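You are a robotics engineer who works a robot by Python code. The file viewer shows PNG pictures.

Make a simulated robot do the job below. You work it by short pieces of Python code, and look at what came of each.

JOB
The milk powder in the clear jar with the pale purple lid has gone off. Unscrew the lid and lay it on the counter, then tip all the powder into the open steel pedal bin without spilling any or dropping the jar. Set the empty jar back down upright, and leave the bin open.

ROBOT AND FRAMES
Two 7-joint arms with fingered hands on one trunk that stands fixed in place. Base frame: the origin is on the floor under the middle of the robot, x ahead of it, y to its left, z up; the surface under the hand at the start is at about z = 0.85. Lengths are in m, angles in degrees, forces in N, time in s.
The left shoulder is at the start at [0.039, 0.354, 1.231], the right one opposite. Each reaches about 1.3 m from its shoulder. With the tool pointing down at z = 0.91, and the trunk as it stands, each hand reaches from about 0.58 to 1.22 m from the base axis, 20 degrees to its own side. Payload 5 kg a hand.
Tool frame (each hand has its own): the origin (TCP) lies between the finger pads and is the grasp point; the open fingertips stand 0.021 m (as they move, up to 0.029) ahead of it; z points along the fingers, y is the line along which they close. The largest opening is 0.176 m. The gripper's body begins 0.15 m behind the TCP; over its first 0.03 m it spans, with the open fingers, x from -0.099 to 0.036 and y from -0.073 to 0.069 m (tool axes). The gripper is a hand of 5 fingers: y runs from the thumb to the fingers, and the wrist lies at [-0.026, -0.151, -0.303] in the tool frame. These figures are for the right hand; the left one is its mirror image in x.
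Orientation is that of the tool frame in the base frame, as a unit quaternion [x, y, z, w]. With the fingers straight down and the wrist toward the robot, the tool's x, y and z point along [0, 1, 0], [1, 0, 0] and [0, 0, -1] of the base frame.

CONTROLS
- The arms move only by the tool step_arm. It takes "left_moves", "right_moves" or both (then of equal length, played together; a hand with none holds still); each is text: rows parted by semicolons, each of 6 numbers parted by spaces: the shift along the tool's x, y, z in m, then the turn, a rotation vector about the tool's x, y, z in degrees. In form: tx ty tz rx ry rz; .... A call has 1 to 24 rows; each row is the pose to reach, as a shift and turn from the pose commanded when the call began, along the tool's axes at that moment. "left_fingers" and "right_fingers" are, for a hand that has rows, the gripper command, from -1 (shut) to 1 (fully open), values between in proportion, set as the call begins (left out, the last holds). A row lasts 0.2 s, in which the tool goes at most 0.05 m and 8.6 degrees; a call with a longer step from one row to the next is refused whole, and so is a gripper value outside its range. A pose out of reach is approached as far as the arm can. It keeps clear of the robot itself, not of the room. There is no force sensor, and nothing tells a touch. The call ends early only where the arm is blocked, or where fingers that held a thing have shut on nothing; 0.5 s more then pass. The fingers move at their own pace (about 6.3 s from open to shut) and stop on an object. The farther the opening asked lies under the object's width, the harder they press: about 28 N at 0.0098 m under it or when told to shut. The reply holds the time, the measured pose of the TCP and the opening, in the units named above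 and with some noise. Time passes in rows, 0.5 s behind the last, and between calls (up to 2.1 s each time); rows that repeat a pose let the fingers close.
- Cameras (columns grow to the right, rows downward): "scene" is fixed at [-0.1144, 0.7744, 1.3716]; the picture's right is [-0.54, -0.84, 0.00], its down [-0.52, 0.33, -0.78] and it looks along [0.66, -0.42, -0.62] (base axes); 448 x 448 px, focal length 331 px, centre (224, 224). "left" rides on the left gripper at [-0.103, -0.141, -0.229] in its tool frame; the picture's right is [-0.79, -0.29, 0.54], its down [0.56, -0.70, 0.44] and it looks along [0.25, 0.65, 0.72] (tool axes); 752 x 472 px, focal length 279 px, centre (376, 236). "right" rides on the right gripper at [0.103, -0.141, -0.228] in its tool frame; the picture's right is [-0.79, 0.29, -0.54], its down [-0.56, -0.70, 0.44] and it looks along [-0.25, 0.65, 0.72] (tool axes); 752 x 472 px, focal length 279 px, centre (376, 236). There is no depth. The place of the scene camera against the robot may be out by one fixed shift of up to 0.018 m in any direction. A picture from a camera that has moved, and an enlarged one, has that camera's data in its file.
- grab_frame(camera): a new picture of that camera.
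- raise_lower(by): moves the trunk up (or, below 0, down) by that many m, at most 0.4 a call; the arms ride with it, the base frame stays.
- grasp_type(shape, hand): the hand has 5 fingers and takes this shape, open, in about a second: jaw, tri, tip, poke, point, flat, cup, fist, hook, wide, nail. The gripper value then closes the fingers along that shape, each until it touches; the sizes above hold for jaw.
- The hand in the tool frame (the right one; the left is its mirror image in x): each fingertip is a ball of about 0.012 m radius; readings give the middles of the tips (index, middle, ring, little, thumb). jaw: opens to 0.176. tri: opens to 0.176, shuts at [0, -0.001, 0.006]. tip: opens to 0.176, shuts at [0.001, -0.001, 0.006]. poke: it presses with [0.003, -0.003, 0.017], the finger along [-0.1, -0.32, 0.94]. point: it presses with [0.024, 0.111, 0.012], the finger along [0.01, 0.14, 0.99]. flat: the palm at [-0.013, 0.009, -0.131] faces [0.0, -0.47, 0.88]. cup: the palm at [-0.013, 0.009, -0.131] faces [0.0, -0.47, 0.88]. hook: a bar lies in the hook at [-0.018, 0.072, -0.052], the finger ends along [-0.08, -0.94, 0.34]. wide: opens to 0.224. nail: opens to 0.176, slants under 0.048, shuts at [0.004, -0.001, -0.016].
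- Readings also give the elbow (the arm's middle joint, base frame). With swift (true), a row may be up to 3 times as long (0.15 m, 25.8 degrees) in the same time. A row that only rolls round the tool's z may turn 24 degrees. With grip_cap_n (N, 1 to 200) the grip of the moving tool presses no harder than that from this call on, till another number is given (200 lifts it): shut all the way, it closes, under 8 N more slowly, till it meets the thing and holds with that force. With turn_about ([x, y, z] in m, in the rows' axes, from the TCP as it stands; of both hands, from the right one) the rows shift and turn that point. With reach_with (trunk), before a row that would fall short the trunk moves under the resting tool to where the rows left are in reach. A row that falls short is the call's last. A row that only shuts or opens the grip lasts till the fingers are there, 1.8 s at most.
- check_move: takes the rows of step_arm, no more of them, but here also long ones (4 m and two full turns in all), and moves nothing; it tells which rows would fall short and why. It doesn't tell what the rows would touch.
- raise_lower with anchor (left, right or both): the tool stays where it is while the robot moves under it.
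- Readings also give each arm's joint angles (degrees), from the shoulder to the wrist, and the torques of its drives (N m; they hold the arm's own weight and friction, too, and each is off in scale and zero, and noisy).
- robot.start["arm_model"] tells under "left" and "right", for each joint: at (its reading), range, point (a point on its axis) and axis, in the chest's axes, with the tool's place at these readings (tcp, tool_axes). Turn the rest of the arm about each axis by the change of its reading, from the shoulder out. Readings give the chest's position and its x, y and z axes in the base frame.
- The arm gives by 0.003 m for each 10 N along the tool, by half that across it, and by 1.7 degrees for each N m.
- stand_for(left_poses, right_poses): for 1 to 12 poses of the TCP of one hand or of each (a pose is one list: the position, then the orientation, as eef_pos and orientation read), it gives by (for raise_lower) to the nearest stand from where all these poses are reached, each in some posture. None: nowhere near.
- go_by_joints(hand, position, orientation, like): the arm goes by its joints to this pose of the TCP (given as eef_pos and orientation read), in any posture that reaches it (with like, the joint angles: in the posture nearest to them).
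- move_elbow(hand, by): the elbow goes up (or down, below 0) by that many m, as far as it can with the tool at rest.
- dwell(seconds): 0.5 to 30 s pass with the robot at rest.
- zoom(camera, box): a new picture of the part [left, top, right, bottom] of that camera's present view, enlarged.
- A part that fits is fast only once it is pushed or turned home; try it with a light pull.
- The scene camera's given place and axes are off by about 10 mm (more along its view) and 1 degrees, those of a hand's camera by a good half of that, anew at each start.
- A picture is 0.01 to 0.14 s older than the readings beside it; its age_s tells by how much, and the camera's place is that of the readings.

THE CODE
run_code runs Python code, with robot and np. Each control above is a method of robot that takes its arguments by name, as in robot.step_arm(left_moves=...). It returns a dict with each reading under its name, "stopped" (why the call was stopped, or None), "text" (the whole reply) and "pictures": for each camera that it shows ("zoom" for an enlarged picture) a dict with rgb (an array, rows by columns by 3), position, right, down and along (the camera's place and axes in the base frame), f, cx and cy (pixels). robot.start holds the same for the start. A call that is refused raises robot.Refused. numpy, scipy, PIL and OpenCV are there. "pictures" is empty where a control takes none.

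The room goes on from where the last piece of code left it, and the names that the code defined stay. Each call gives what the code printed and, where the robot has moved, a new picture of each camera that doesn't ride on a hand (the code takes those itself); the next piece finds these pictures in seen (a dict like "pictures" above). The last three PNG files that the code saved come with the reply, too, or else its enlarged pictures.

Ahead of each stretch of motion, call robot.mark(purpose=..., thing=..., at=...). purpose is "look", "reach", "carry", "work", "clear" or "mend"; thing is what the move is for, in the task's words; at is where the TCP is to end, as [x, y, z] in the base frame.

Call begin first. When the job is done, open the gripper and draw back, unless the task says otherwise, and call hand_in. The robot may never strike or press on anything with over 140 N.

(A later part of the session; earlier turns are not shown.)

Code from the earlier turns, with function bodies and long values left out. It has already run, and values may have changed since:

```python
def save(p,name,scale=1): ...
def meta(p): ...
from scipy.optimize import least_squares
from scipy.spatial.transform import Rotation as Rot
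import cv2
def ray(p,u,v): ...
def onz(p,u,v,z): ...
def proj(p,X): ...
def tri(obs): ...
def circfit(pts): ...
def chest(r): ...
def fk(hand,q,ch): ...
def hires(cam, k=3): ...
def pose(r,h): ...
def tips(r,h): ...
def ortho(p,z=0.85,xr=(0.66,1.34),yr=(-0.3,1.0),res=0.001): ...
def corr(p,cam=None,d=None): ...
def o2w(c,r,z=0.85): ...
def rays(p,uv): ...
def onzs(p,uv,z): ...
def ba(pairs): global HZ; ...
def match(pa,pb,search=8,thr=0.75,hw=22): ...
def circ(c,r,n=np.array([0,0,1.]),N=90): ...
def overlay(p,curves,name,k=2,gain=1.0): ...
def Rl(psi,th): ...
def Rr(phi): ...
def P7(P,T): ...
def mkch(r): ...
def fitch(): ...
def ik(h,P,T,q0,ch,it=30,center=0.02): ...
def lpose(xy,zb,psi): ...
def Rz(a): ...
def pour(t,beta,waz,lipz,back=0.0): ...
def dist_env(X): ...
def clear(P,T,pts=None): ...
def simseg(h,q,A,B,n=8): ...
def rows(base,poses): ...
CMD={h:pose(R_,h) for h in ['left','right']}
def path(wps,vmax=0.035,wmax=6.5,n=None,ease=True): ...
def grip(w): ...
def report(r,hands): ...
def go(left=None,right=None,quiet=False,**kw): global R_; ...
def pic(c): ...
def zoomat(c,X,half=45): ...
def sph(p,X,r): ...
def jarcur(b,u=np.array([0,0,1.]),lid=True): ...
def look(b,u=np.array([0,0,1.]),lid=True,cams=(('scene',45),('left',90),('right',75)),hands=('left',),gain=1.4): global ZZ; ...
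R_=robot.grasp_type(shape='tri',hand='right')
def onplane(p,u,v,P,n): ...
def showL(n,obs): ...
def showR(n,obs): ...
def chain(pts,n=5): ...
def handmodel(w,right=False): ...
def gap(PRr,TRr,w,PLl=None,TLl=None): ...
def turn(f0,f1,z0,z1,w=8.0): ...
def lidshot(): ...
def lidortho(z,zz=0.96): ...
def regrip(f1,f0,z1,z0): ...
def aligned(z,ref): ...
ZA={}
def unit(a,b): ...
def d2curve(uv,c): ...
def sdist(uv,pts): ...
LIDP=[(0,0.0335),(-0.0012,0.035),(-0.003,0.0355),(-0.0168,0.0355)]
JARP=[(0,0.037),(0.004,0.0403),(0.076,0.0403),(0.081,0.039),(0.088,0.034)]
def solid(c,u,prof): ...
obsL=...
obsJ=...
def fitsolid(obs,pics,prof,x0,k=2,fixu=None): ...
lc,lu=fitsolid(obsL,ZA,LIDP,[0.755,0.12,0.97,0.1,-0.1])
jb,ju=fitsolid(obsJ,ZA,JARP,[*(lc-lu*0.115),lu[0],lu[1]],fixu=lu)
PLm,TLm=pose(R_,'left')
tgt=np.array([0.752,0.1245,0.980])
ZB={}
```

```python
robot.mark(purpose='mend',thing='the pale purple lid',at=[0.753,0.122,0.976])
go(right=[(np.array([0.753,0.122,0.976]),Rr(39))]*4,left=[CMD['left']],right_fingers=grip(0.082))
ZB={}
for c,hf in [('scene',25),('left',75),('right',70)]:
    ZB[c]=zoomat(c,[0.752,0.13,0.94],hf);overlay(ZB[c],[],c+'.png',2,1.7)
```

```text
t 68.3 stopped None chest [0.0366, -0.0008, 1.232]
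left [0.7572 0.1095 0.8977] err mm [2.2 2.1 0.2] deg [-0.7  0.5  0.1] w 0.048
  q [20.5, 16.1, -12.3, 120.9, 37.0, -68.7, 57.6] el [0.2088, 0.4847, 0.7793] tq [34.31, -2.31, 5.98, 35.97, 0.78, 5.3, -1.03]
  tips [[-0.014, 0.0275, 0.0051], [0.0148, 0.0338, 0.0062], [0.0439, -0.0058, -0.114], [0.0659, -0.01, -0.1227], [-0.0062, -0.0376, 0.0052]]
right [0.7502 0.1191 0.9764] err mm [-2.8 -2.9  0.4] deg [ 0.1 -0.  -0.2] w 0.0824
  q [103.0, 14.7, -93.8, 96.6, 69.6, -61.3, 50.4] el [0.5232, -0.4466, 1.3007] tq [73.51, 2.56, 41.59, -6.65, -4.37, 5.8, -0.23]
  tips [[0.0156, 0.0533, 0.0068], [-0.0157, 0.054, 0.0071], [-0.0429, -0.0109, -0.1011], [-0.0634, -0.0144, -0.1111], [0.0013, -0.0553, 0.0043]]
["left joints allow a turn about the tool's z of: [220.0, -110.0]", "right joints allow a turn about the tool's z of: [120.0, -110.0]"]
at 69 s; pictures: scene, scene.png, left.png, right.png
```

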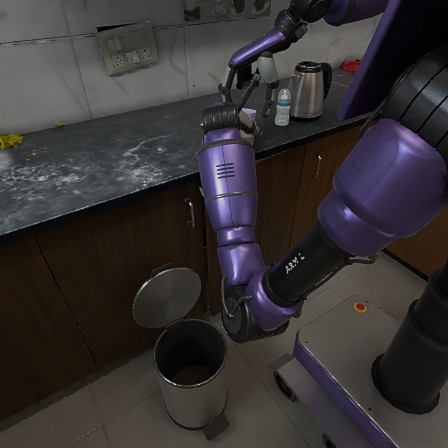

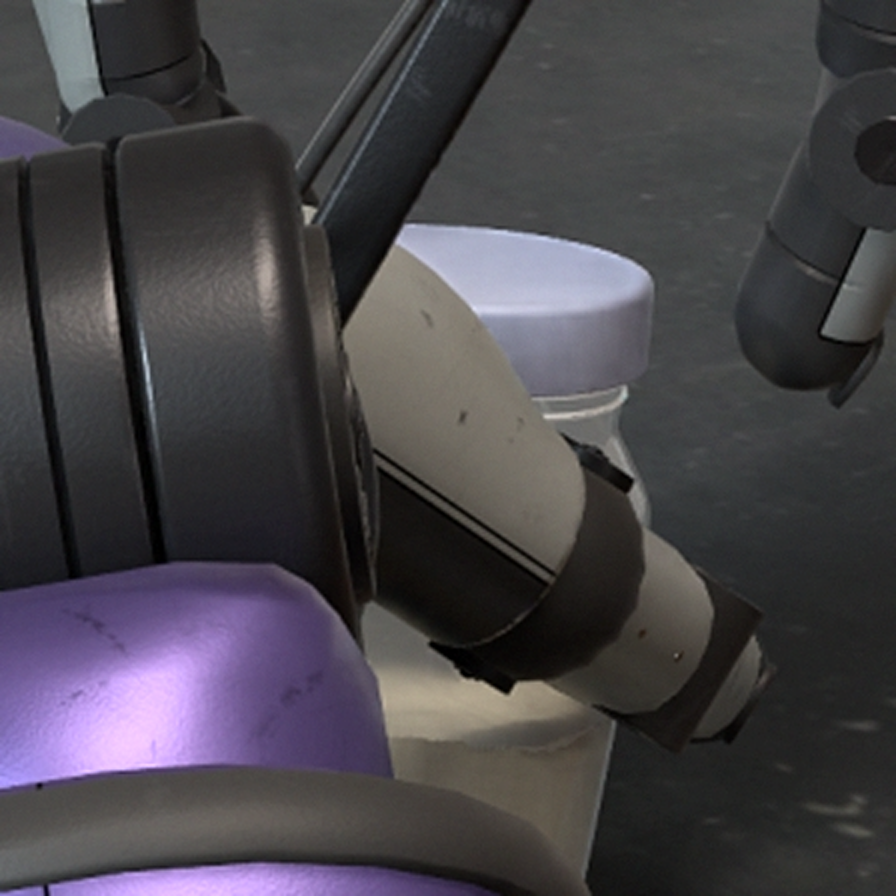

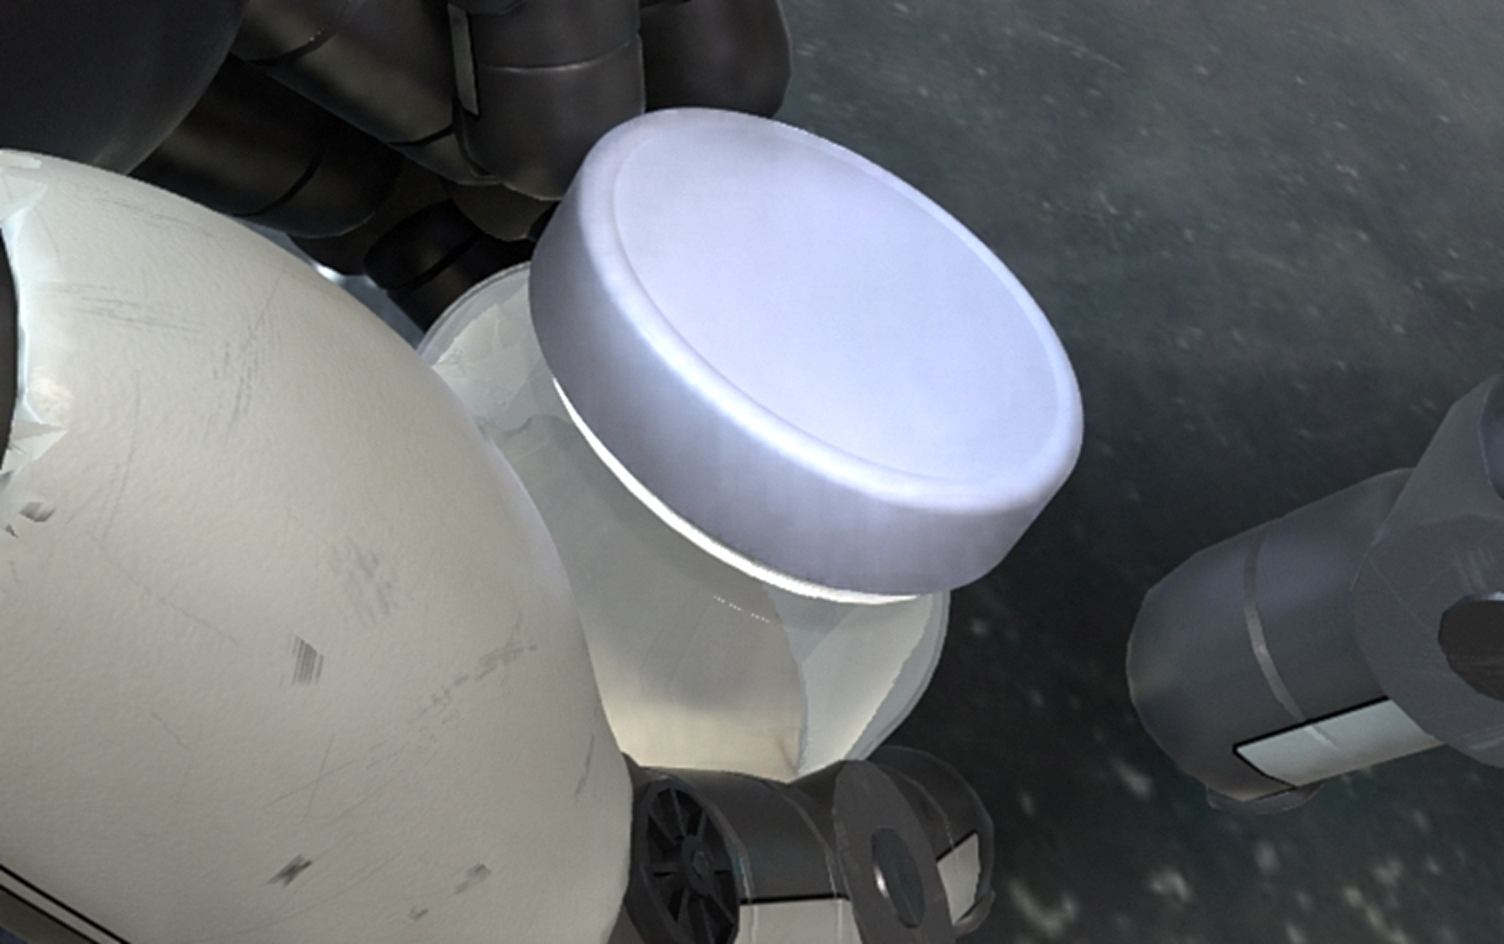

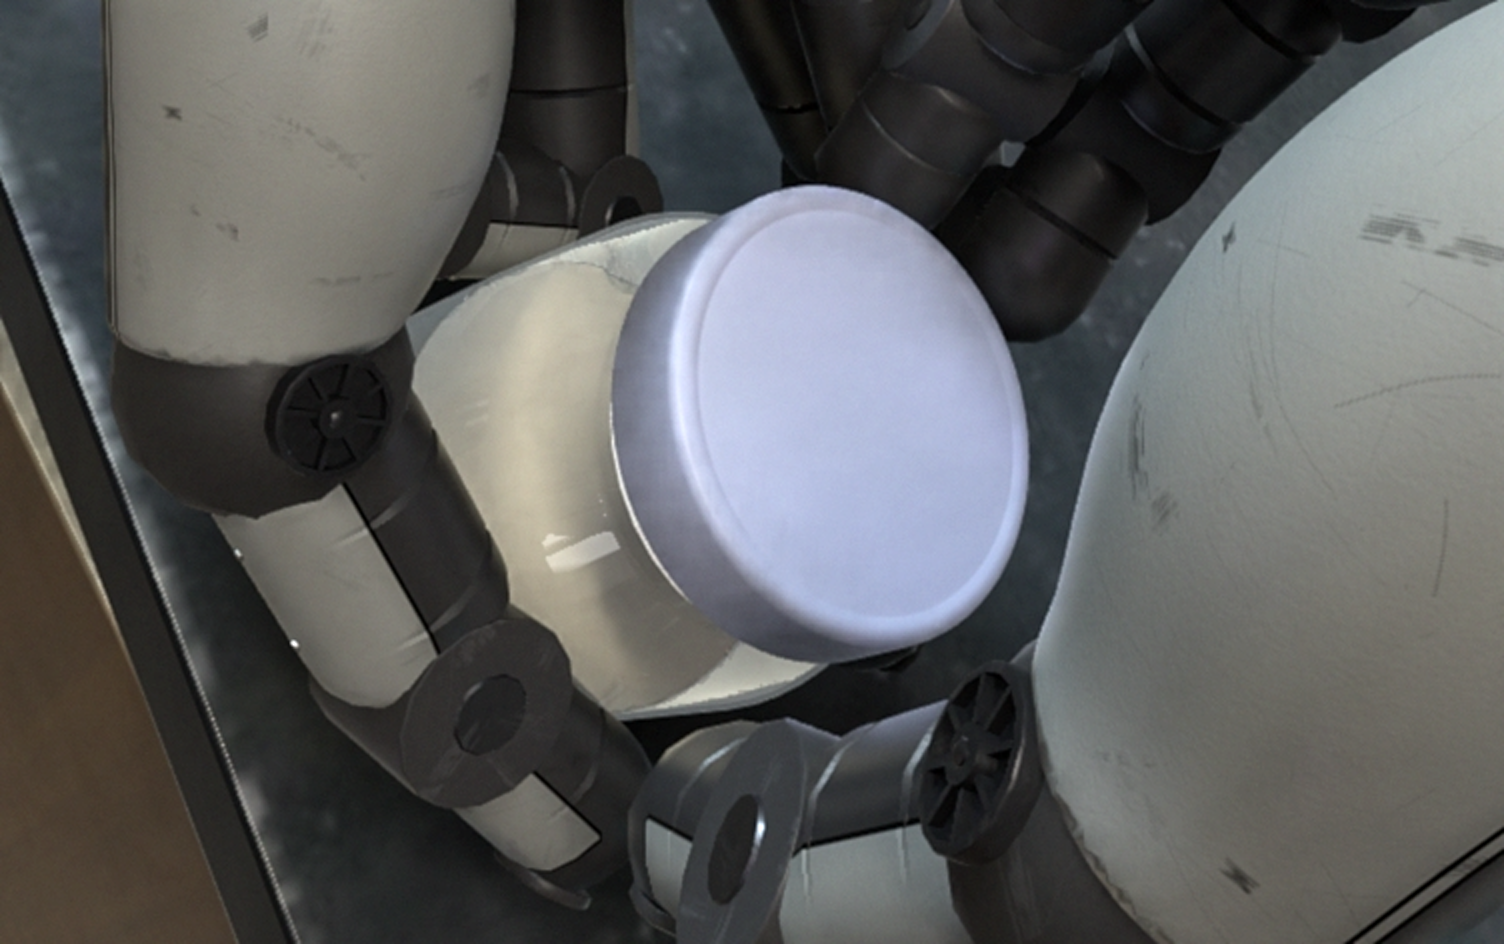

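```python
obsL={'left':[(685,107),(620,127),(583,162),(545,225),(528,285),(550,368),(620,455),(720,535),(820,582),(915,594),(985,574),(1060,487),(1083,425),(1060,345),(980,245),(860,158),(770,119)],
 'right':[(815,184),(750,202),(665,260),(625,325),(611,410),(630,500),(690,600),(770,652),(830,663),(930,640),(1000,572),(1029,460),(1000,325),(900,209)],
 'scene':[(420,224),(520,231),(610,251),(654,290),(647,368),(600,390),(545,396)]}
obsJ={'left':[(420,347),(460,297),(520,263),(950,615),(935,675),(890,735)],'right':[(410,316),(520,262),(610,224),(680,212),(640,719),(740,710),(800,685)],'scene':[(614,728),(587,870),(645,490)]}
lc,lu=fitsolid(obsL,ZB,LIDP,[*lc,lu[0],lu[1]])
jb,ju=fitsolid(obsJ,ZB,JARP,[*(lc-lu*0.115),lu[0],lu[1]],fixu=lu)
print((lc-jb)@ju,np.linalg.norm(np.cross(lc-jb,ju)))
for c in ['left','right']:
    print(c);fitsolid({c:obsL[c]},ZB,LIDP,[*lc,lu[0],lu[1]])
def fitboth(x0):
    def res(x):
        u=unit(*x[3:5]);a=solid(x[:3],u,LIDP);b=solid(x[:3]-u*x[5],u,JARP)
        sh={'left':x[6:8],'right':x[8:10],'scene':x[10:12]}
        return np.concatenate([sdist(np.array(o)/2+sh[c]*1000,proj(corr(ZB[c]),a)) for c,o in obsL.items()]+[sdist(np.array(o)/2+sh[c]*1000,proj(corr(ZB[c]),b)) for c,o in obsJ.items()]+[x[6:]*300])
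    r=least_squares(res,x0,jac=lambda x:np.stack([(res(x+e)-res(x-e))/(2*np.abs(e).sum()) for e in np.diag([2e-4]*3+[3e-3]*2+[3e-4]*7)],1))
    print(r.x.round(4),np.abs(r.fun).max());return r.x[:3],unit(*r.x[3:5]),r.x[5]
lc,lu,hh=fitboth([*lc,lu[0],lu[1],0.115]+[0]*6)
PL,TL=pose(R_,'left');jb=lc-lu*hh
print('jar in tool',TL.T@(jb-PL),TL.T@lu,'low',solid(jb,lu,JARP)[:,2].min())
def Rtilt(u):
    a=np.cross([0,0,1],u);return Rot.from_rotvec(a/np.linalg.norm(a)*np.arccos(u[2])).as_matrix()
for f in range(-90,130,10):
    T=Rtilt(lu)@Rr(f);print(f,gap(lc-0.001*lu,T,0.062),gap(lc+0.005*lu,T,0.08)[0])
ps=[(lc,Rtilt(lu)@Rr(f)) for f in list(range(30,-91,-15))]
print(robot.check_move(right_moves=rows(CMD['right'],ps))['text'])
ps=[(lc,Rtilt(lu)@Rr(f)) for f in list(range(30,181,15))]
print(robot.check_move(right_moves=rows(CMD['right'],ps))['text'])
```

```text
[0.7533 0.1309 0.9763] [ 0.111 -0.144  0.983] tilt 10.5 res 5.2
[0.7456 0.151  0.8628] [ 0.078 -0.182  0.98 ] tilt 11.4 res 7.4
0.115565628339576 0.0015927320340531222
left
[0.7535 0.1317 0.9769] [ 0.119 -0.151  0.981] tilt 11.1 res 1.7
right
[0.7519 0.1301 0.9762] [ 0.102 -0.148  0.984] tilt 10.3 res 2.1
[ 0.7528  0.1305  0.9781  0.0955 -0.1894  0.1153  0.0057 -0.0011  0.0044
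 -0.0055  0.0017 -0.0014] 4.038351138316507
jar in tool [ 0.0518427  -0.00717967 -0.01825192] [-0.92010999  0.04936473 -0.38853666] low 0.8576145040177666
-90 (5, [-0.01, 0.02, -0.15], [-0.0, -0.06, -0.03]) 3
-80 (7, [-0.01, 0.01, -0.16], [-0.0, -0.07, -0.04]) 6
-70 (11, [-0.01, 0.0, -0.17], [-0.0, -0.07, -0.04]) 10
-60 (16, [0.0, -0.06, -0.14], [-0.0, -0.06, -0.02]) 13
-50 (13, [0.0, -0.06, -0.14], [-0.0, -0.06, -0.02]) 10
-40 (13, [0.0, -0.06, -0.12], [-0.0, -0.05, -0.01]) 10
-30 (14, [0.0, -0.07, -0.11], [-0.0, -0.05, -0.01]) 11
-20 (14, [-0.01, 0.07, -0.05], [0.02, 0.04, 0.01]) 14
-10 (12, [-0.01, 0.07, -0.06], [0.02, 0.04, 0.01]) 13
0 (9, [-0.01, 0.07, -0.07], [0.02, 0.04, 0.01]) 10
10 (8, [-0.01, 0.06, -0.08], [0.02, 0.04, 0.01]) 7
20 (7, [-0.01, 0.06, -0.08], [0.02, 0.04, 0.01]) 5
30 (8, [-0.01, 0.06, -0.1], [0.02, 0.04, 0.01]) 3
40 (8, [-0.01, 0.07, -0.07], [-0.02, 0.04, 0.01]) 4
50 (7, [-0.01, 0.06, -0.08], [-0.02, 0.04, 0.01]) 5
60 (6, [-0.01, 0.06, -0.09], [-0.02, 0.05, 0.0]) 3
70 (6, [-0.01, 0.06, -0.11], [-0.02, 0.05, -0.0]) 3
80 (4, [-0.01, 0.04, -0.14], [-0.02, 0.07, -0.02]) 2
90 (3, [-0.01, 0.03, -0.15], [-0.02, 0.07, -0.02]) 0
100 (2, [-0.01, 0.02, -0.15], [-0.02, 0.07, -0.03]) 0
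110 (4, [-0.01, 0.01, -0.16], [-0.02, 0.07, -0.03]) 2
120 (7, [-0.01, 0.0, -0.17], [-0.02, 0.07, -0.03]) 6
every row is in reach
right fingertips at the last pose, as now bent (base frame): [[0.765, 0.077, 0.96], [0.735, 0.078, 0.963], [0.717, 0.123, 1.081], [0.698, 0.123, 1.094], [0.753, 0.185, 0.984]]
right hand would fall short: row 10, 11 (row 10: the arm is stretched; short by 0.001 m and 13.0 degrees; no clear posture reaches the last pose from here; it does with the tool turned by [0.0, -29.0, -6.0] degrees about the base axes; with reach_with the robot looks for a place from which the rows are in reach)
right fingertips at the last pose, as now bent (base frame): [[0.696, 0.116, 0.974], [0.697, 0.145, 0.98], [0.773, 0.154, 1.082], [0.776, 0.172, 1.096], [0.806, 0.13, 0.969]]
at 69 s; pictures: scene
```

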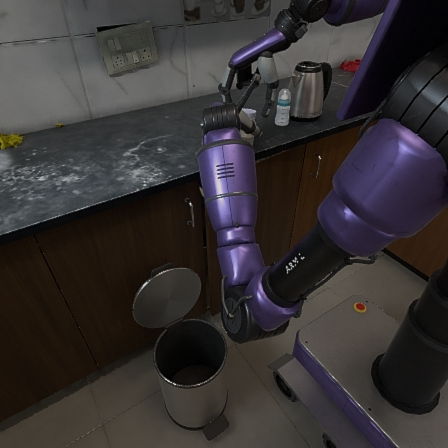

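```python
LC=np.array([0.753,0.1307,0.9768]);LUV=np.array([0.10,-0.165,0.981]);LUV/=np.linalg.norm(LUV);RT=Rtilt(LUV)
def rp(f,h): return (LC+LUV*h,RT@Rr(f))
robot.mark(purpose='work',thing='the pale purple lid',at=LC.round(3).tolist())
ps=path([CMD['right'],rp(15,0.004),rp(-30,0.003),rp(-55,-0.002)],wmax=8)
print([gap(*p,0.08)[0] for p in ps])
go(right=ps,left=[CMD['left']],right_fingers=grip(0.078))
def look2(c_,u_,cams=(('left',75),('right',70)),hh_=0.1153):
    global ZB
    ZB={}
    for c,hf in cams:
        z=ZB[c]=zoomat(c,c_-u_*0.03,hf);overlay(z,[solid(c_,u_,LIDP[1::2]),solid(c_-u_*hh_,u_,JARP[1:3])]+sph(z,tips(R_,'right')[[0,1,4]],[0.012]*3),c+'.png',1.5,1.6)
look2(LC,LUV)
```

```text
[4, 3, 2, 2, 4, 6, 8, 11, 12, 10, 8, 7, 6, 6, 7]
t 72.1 stopped None chest [0.0353, 0.0005, 1.2322]
left [0.7569 0.1073 0.8958] err mm [ 1.9 -0.1 -1.7] deg [-0.   0.2  0.3] w 0.0474
  q [20.5, 16.0, -12.8, 121.1, 36.1, -68.7, 57.4] el [0.2071, 0.4845, 0.7784] tq [35.3, 1.83, 8.74, 34.67, -0.4, 5.6, -0.5]
  tips [[-0.014, 0.0275, 0.0051], [0.0145, 0.0344, 0.0065], [0.0439, -0.0058, -0.114], [0.0659, -0.01, -0.1227], [-0.0065, -0.0373, 0.0051]]
right [0.7506 0.1302 0.9741] err mm [-2.2 -0.8 -0.7] deg [ 0.2  0.4 -0.5] w 0.0774
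  q [103.9, -7.1, -93.1, 70.7, 80.0, -105.8, 130.6] el [0.5237, -0.254, 1.3106] tq [69.69, 8.28, 26.45, -5.39, -2.89, -1.84, -0.21]
  tips [[0.0153, 0.0521, 0.0071], [-0.0153, 0.0525, 0.0066], [-0.0437, -0.0127, -0.0965], [-0.0638, -0.0138, -0.1078], [-0.0002, -0.0531, 0.0054]]
["left joints allow a turn about the tool's z of: [220.0, -110.0]", "right joints allow a turn about the tool's z of: [40.0, -200.0]"]
at 72 s; pictures: scene, left.png, right.png
```

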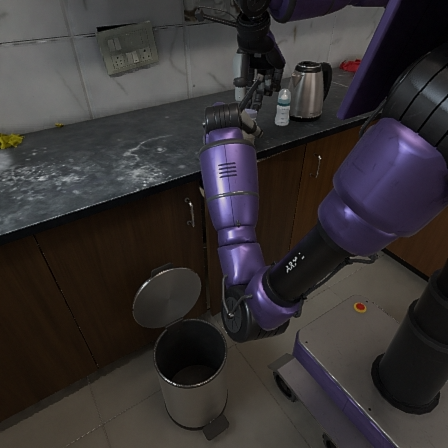

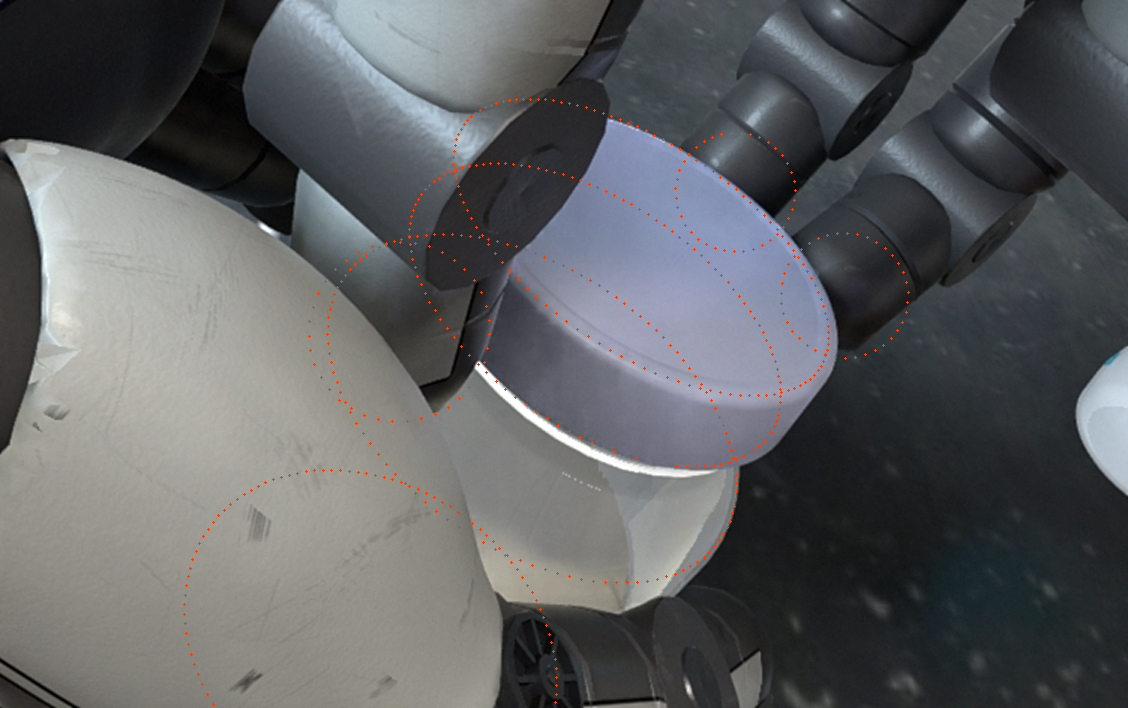

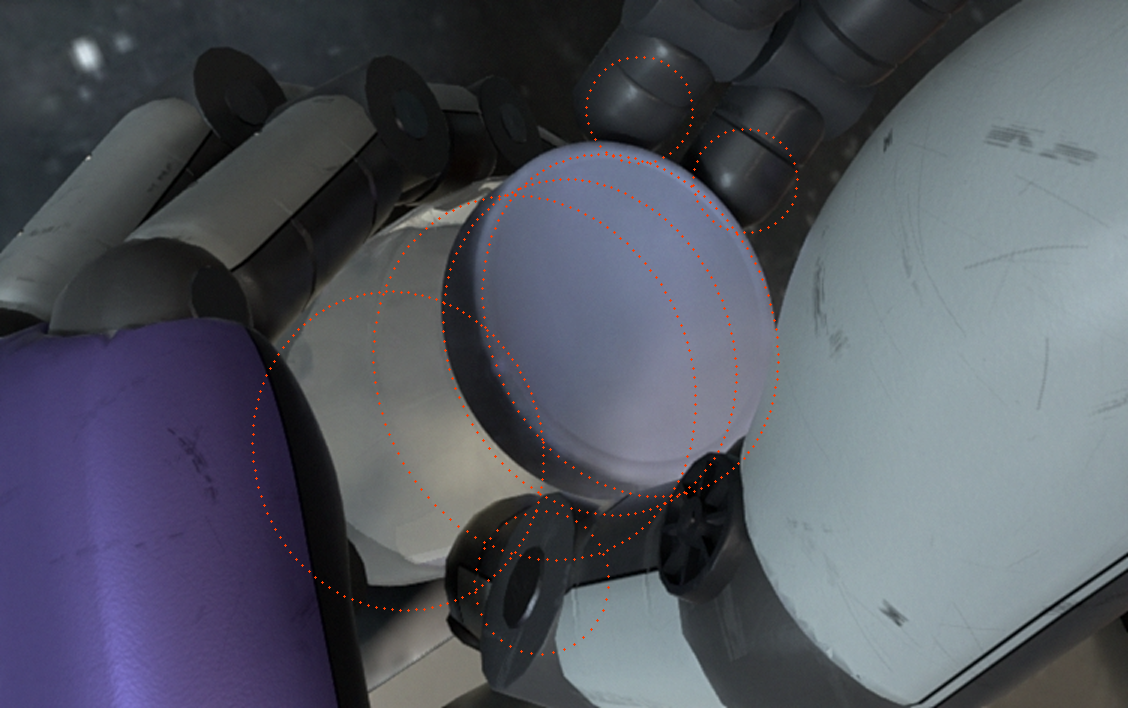

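```python
LC=np.array([0.7545,0.129,0.976])
def turn2(f0,f1,h0,h1,w=8.0):
    n=int(np.ceil(abs(f1-f0)/w+1));ww=np.ones(n);ww[0]=ww[-1]=0.5;s=np.cumsum(ww)/ww.sum()
    return [rp(f0+(f1-f0)*x,h0+(h1-h0)*x) for x in s]
go(right=[rp(-55,-0.002)]*4,left=None,right_fingers=-1,grip_cap_n=16)
assert 0.055<R_['right_width']<0.07
go(right=turn2(-55,-10,-0.002,-0.001));report(R_,['left'])
look2(LC,LUV)
```

```text
t 74.1 stopped None chest [0.0354, 0.0003, 1.2322]
right [0.753  0.128  0.9724] err mm [-1.3 -1.3 -1.6] deg [ 0.1  0.1 -0.3] w 0.0646
  q [103.9, -6.9, -93.2, 70.9, 79.7, -105.7, 130.4] el [0.5234, -0.2586, 1.312] tq [72.05, 8.07, 28.68, -5.79, -2.83, -1.79, -0.24]
  tips [[0.0149, 0.0454, 0.0065], [-0.0151, 0.0458, 0.0057], [-0.0441, -0.0103, -0.1136], [-0.0641, -0.0101, -0.1225], [-0.0005, -0.0458, 0.0053]]
["right joints allow a turn about the tool's z of: [40.0, -200.0]"]
t 76.0 stopped None chest [0.0366, 0.0009, 1.2321]
right [0.7524 0.1258 0.9742] err mm [-2.  -3.4 -0.8] deg [-0.3 -0.3 -1.5] w 0.0604
  q [104.0, 6.6, -93.7, 92.0, 68.0, -84.0, 101.6] el [0.5311, -0.3752, 1.3171] tq [73.78, 5.22, 40.45, -2.4, -5.43, 3.27, -0.23]
  tips [[0.0142, 0.0459, 0.0072], [-0.0147, 0.0392, 0.0063], [-0.0439, -0.0073, -0.114], [-0.0646, -0.0093, -0.1229], [-0.0019, -0.0424, 0.0046]]
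["right joints allow a turn about the tool's z of: [80.0, -160.0]"]
t 76.0 stopped None chest [0.0366, 0.0009, 1.2321]
left [0.7585 0.1109 0.8976] err mm [3.5 3.5 0.1] deg [-0.2  0.1  1.5] w 0.0475
  q [20.0, 15.7, -12.5, 121.6, 34.8, -68.7, 58.4] el [0.2052, 0.4827, 0.778] tq [32.45, -0.85, 5.82, 33.39, 0.82, 4.75, -1.33]
  tips [[-0.014, 0.0275, 0.0051], [0.0145, 0.0344, 0.0065], [0.0444, -0.0073, -0.1145], [0.0659, -0.01, -0.1227], [-0.009, -0.034, 0.0039]]
["right joints allow a turn about the tool's z of: [80.0, -160.0]"]
at 76 s; pictures: scene, left.png, right.png
```

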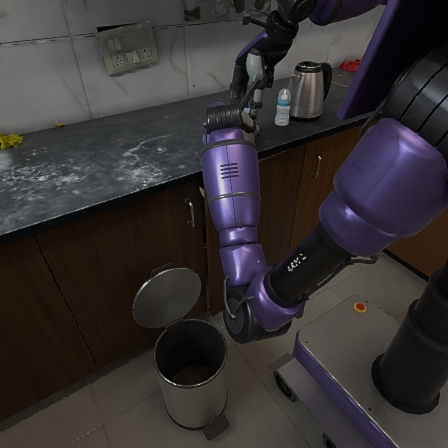

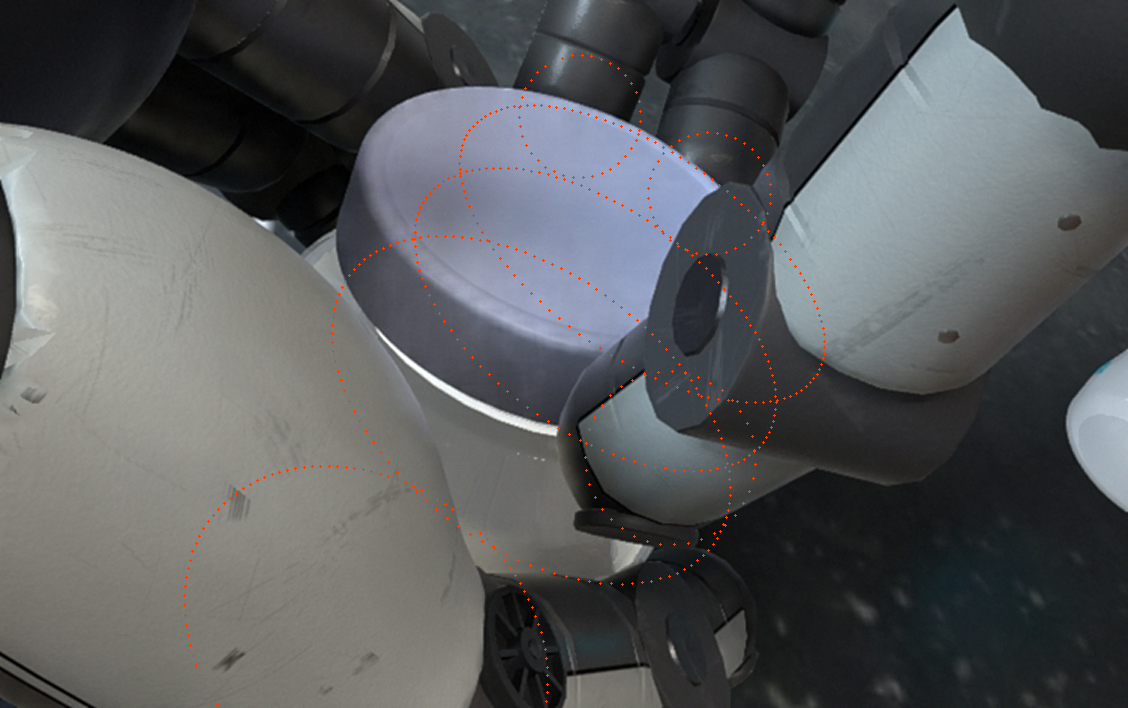

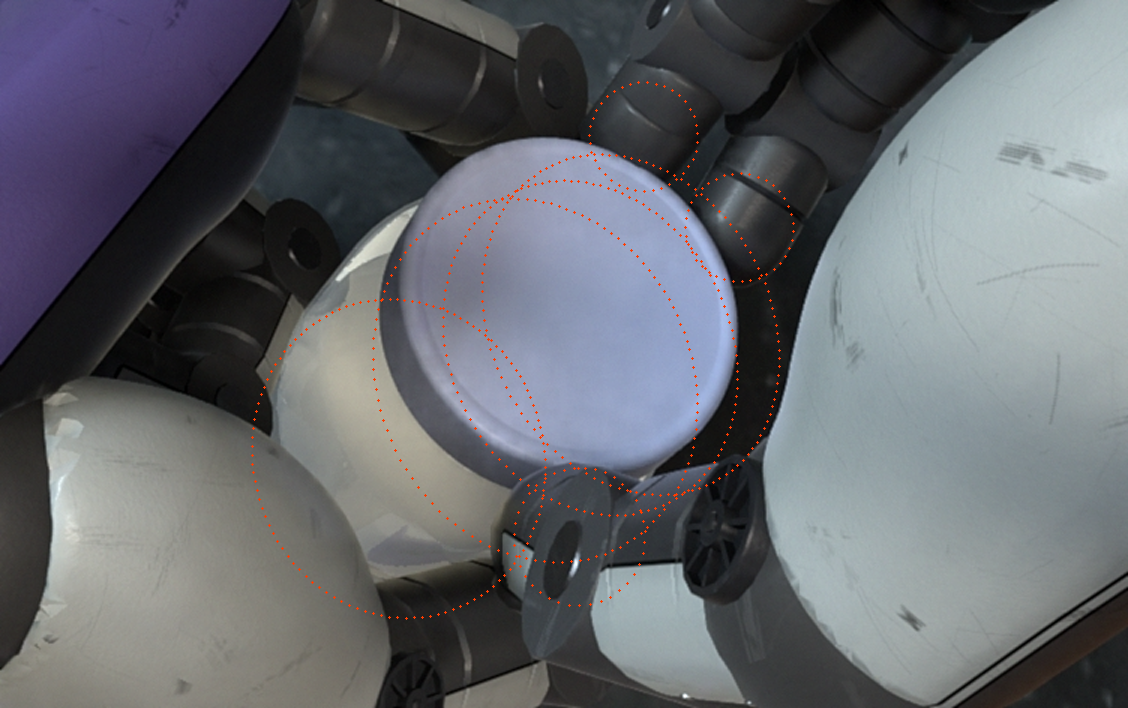

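```python
robot.mark(purpose='mend',thing='the pale purple lid',at=LC.round(3).tolist())
go(right=[(rp(-14,-0.001)[0]+np.array([0.001,0.004,0]),rp(-14,0)[1])]*4,right_fingers=grip(0.082));report(R_,['left'])
ZB={}
for c,hf in [('scene',25),('left',75),('right',70)]:
    ZB[c]=zoomat(c,[0.752,0.14,0.94],hf);overlay(ZB[c],[],c+'.png',2,1.7)
```

```text
t 77.4 stopped None chest [0.0367, 0.0007, 1.2318]
right [0.7541 0.1317 0.9763] err mm [-1.3 -1.5  1.3] deg [-0.  -0.  -0.3] w 0.086
  q [104.5, 5.2, -94.0, 90.2, 69.3, -84.9, 103.4] el [0.5331, -0.3641, 1.3194] tq [70.9, 7.68, 32.9, -7.47, -4.14, 0.61, -0.36]
  tips [[0.0148, 0.058, 0.0065], [-0.0156, 0.0536, 0.0068], [-0.0433, -0.0131, -0.1023], [-0.0627, -0.0155, -0.1123], [0.0003, -0.0549, 0.0049]]
["right joints allow a turn about the tool's z of: [80.0, -160.0]"]
t 77.4 stopped None chest [0.0367, 0.0007, 1.2318]
left [0.7576 0.1078 0.8957] err mm [ 2.6  0.4 -1.8] deg [0.1 0.1 0.2] w 0.0475
  q [20.5, 16.1, -12.8, 121.1, 36.1, -68.7, 57.4] el [0.2088, 0.4821, 0.7813] tq [35.78, 1.79, 10.29, 33.24, -0.34, 5.87, -0.47]
  tips [[-0.014, 0.0275, 0.0051], [0.0145, 0.0344, 0.0065], [0.0439, -0.0054, -0.1143], [0.0659, -0.01, -0.1227], [-0.0076, -0.0334, 0.004]]
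["right joints allow a turn about the tool's z of: [80.0, -160.0]"]
at 77 s; pictures: scene, scene.png, left.png, right.png
```

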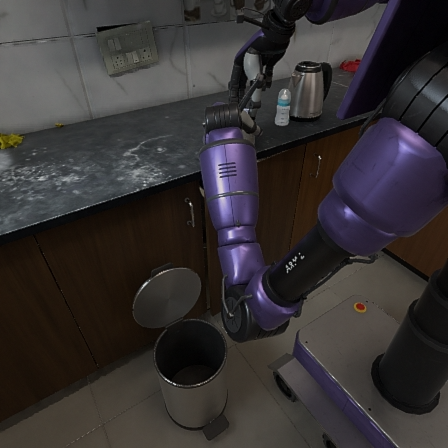

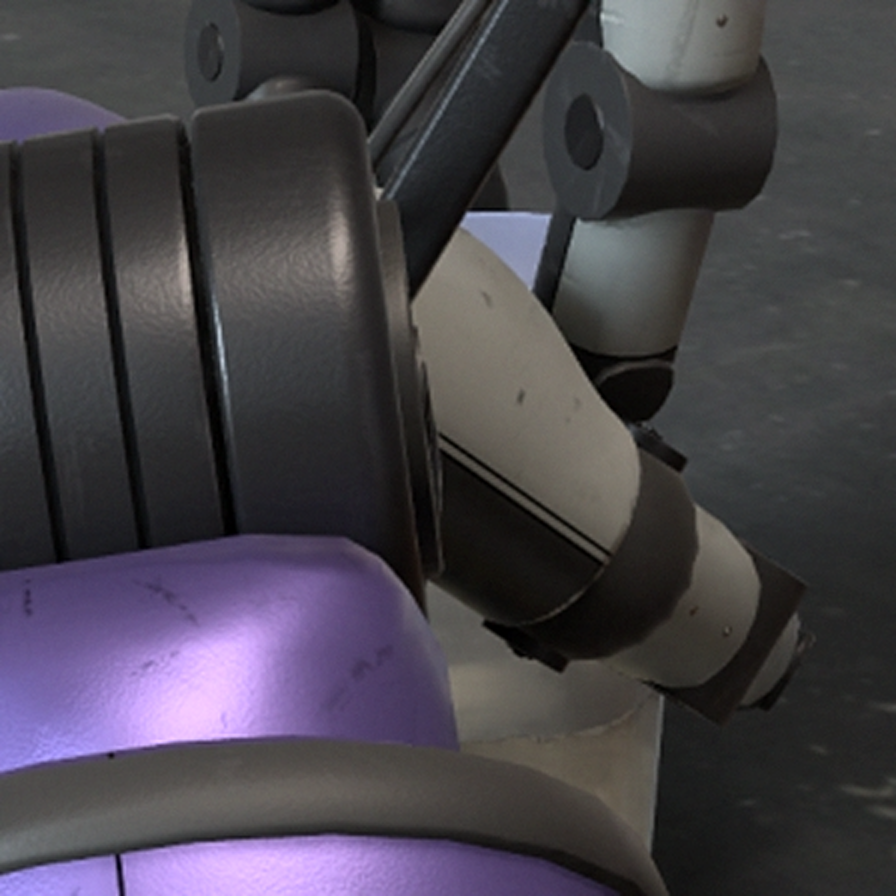

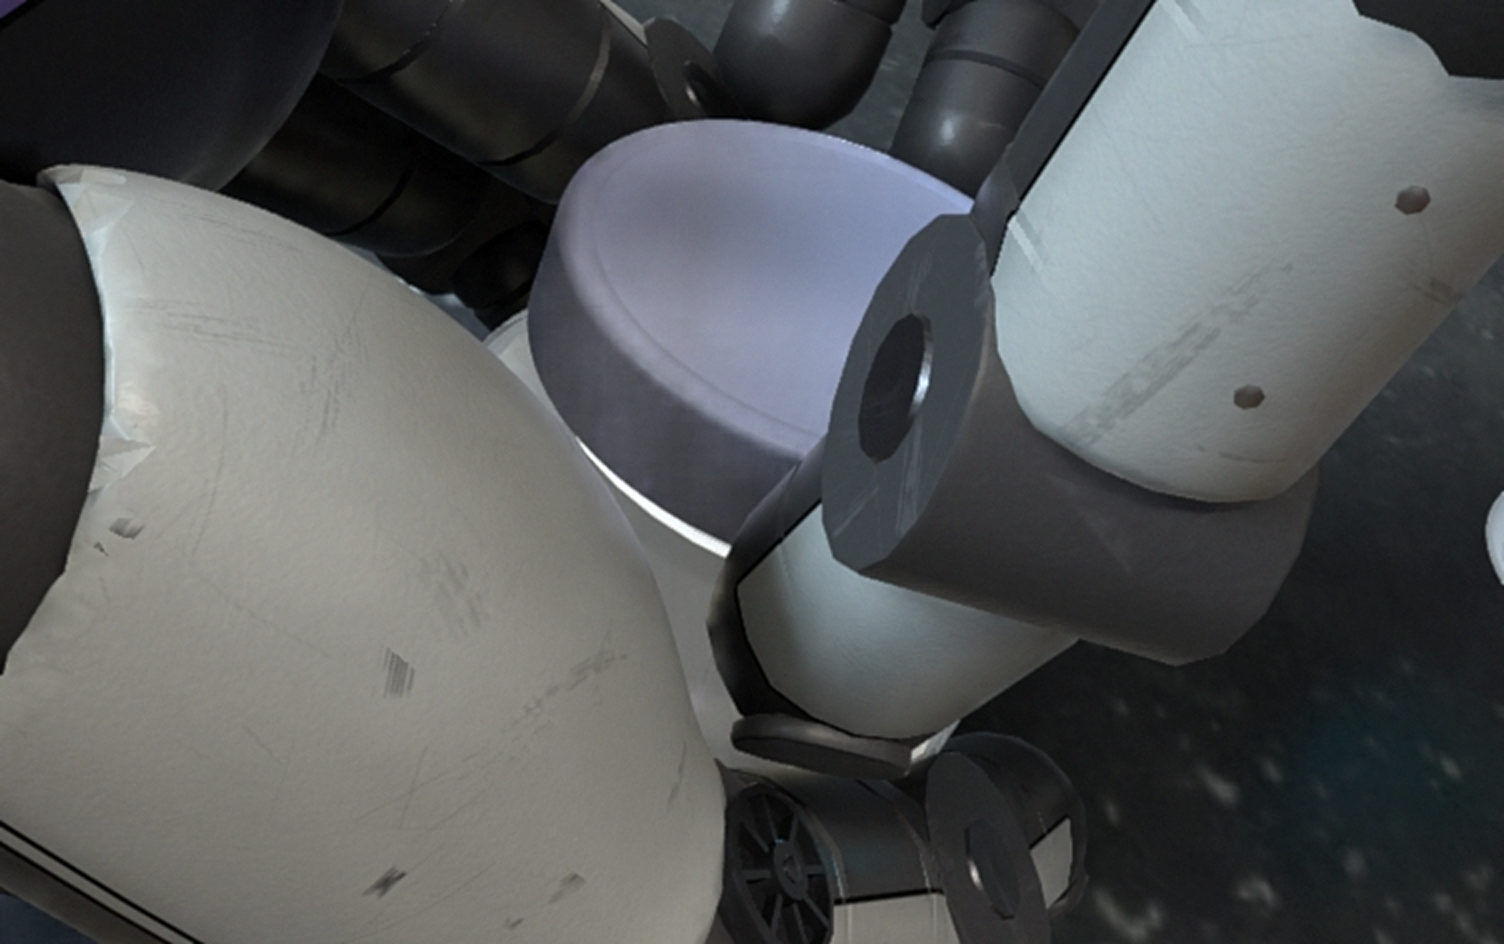

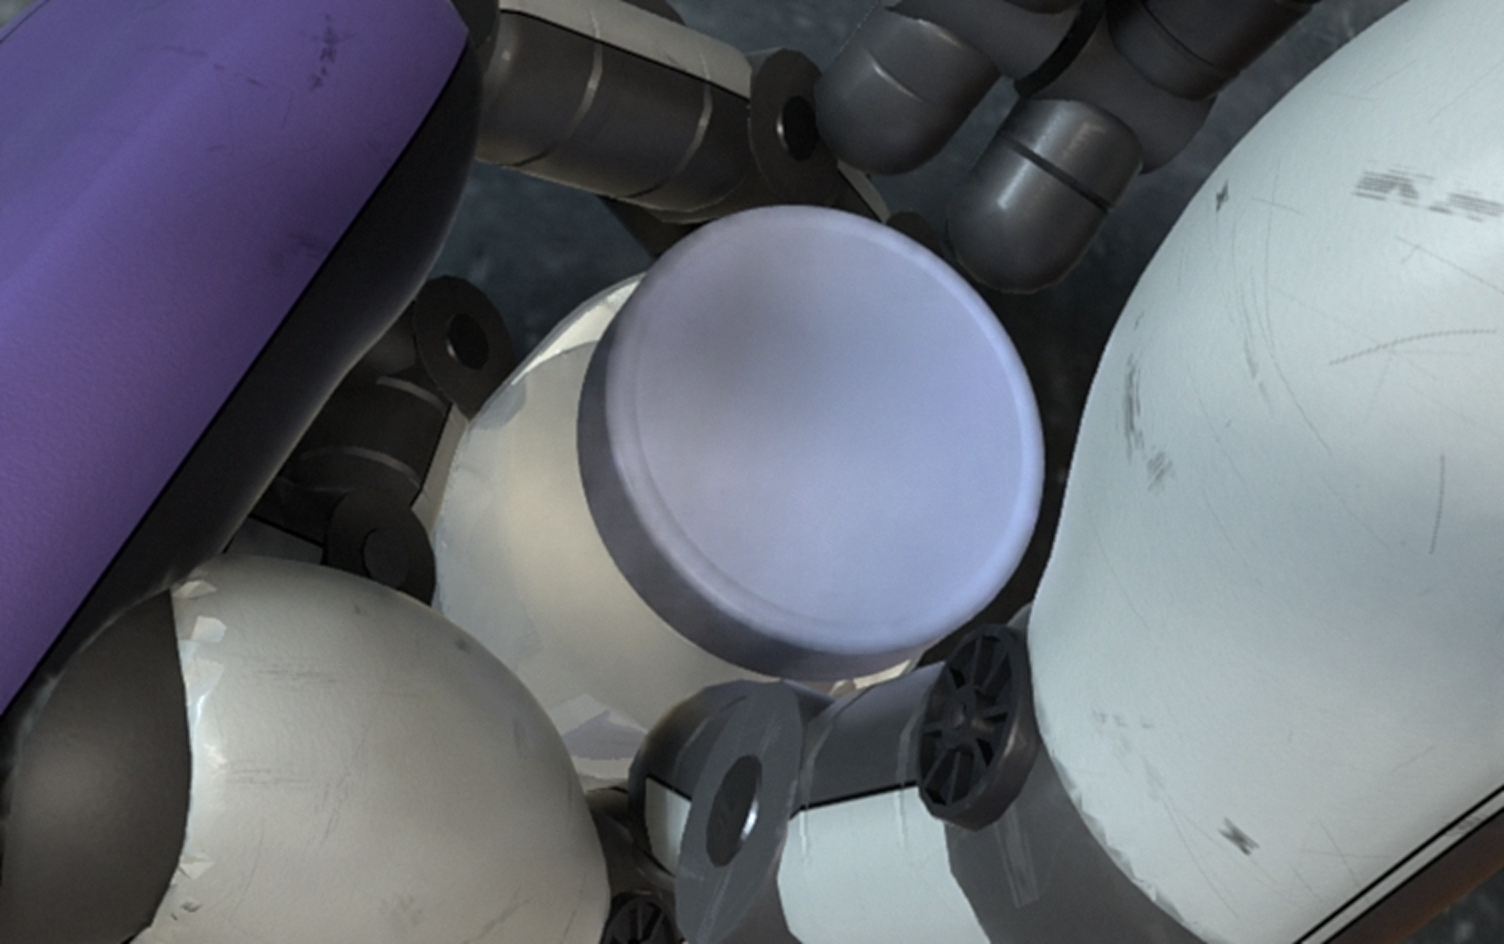

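```python
obsL={'left':[(720,119),(640,130),(580,168),(553,225),(528,315),(550,395),(620,477),(720,540),(850,141),(960,194)],
 'right':[(800,205),(720,218),(650,268),(600,340),(577,440),(600,540),(670,628),(760,672),(840,680),(920,655),(1000,590),(1044,470),(1010,340),(900,234)],
 'scene':[(480,212),(540,214)]}
obsJ={'left':[(490,336),(520,314)],'right':[(625,278),(570,312),(510,375),(470,420),(440,500),(434,570),(900,674)],'scene':[(662,705),(653,840)]}
lc,lu=fitsolid(obsL,ZB,LIDP,[0.755,0.143,0.977,0.05,-0.05])
jb,ju=fitsolid(obsJ,ZB,JARP,[*(lc-lu*0.115),lu[0],lu[1]],fixu=lu)
for c in ['left','right']:
    print(c);fitsolid({c:obsL[c]},ZB,LIDP,[*lc,lu[0],lu[1]])
lc2,lu2,hh=fitboth([*lc,lu[0],lu[1],0.115]+[0]*6)
PL,TL=pose(R_,'left')
for f in range(-60,70,10):
    T=Rtilt(lu)@Rr(f);print(f,gap(lc-0.001*lu,T,0.062),gap(lc,T,0.08)[0])
```

```text
[0.7538 0.1394 0.9766] [ 0.146 -0.036  0.989] tilt 8.6 res 1.7
[0.752  0.1385 0.8603] [-0.05   0.066  0.997] tilt 4.8 res 6.0
left
[0.7568 0.139  0.9738] [ 0.129 -0.025  0.991] tilt 7.5 res 0.5
right
[0.7539 0.1393 0.9761] [ 0.148 -0.003  0.989] tilt 8.5 res 0.8
[ 7.565e-01  1.379e-01  9.748e-01  7.280e-02 -2.480e-02  1.110e-01
  4.000e-03 -4.100e-03  4.600e-03 -7.300e-03  3.000e-04 -3.700e-03] 9.892747522527033
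-60 (-3, [-0.01, 0.0, -0.17], [-0.0, -0.07, -0.04]) -6
-50 (4, [0.0, -0.06, -0.14], [-0.0, -0.06, -0.02]) -1
-40 (3, [0.0, -0.06, -0.14], [-0.0, -0.06, -0.02]) -2
-30 (6, [0.0, -0.06, -0.14], [-0.0, -0.06, -0.02]) 0
-20 (8, [-0.01, 0.07, -0.06], [0.02, 0.04, 0.01]) 3
-10 (4, [-0.01, 0.07, -0.07], [0.02, 0.04, 0.01]) 0
0 (0, [-0.01, 0.07, -0.07], [0.02, 0.04, 0.01]) -5
10 (-2, [-0.01, 0.06, -0.08], [0.02, 0.04, 0.01]) -8
20 (-2, [-0.01, 0.06, -0.09], [0.02, 0.04, 0.01]) -10
30 (-3, [-0.01, 0.06, -0.1], [0.01, 0.05, 0.0]) -11
40 (-3, [-0.01, 0.06, -0.11], [0.01, 0.05, -0.01]) -11
50 (-5, [-0.01, 0.06, -0.09], [-0.02, 0.05, -0.0]) -11
60 (-8, [-0.01, 0.06, -0.1], [-0.02, 0.05, -0.0]) -14
at 77 s; pictures: none, as the robot has not moved
```

```python
for c in ['scene','left','right']:
    overlay(ZB[c],[solid(lc,lu,LIDP[1::2]),solid(lc-lu*0.1153,lu,JARP[1:3]+[(0.04,0.0403)])],c+'.png',2,1.9)
for t in tips(R_,'left')[[0,1,4]]:
    for b_,u_ in [(lc-lu*0.1153,lu),(jb,ju)]:
        d=t-b_;print('tip h %.4f r %.4f'%(d@u_,np.linalg.norm(np.cross(d,u_))),end=' | ')
    print()
```

```text
tip h 0.0500 r 0.0597 | tip h 0.0395 r 0.0549 | 
tip h 0.0261 r 0.0570 | tip h 0.0163 r 0.0459 | 
tip h 0.0369 r 0.0505 | tip h 0.0376 r 0.0525 |
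at 77 s; pictures: scene.png, left.png, right.png
```

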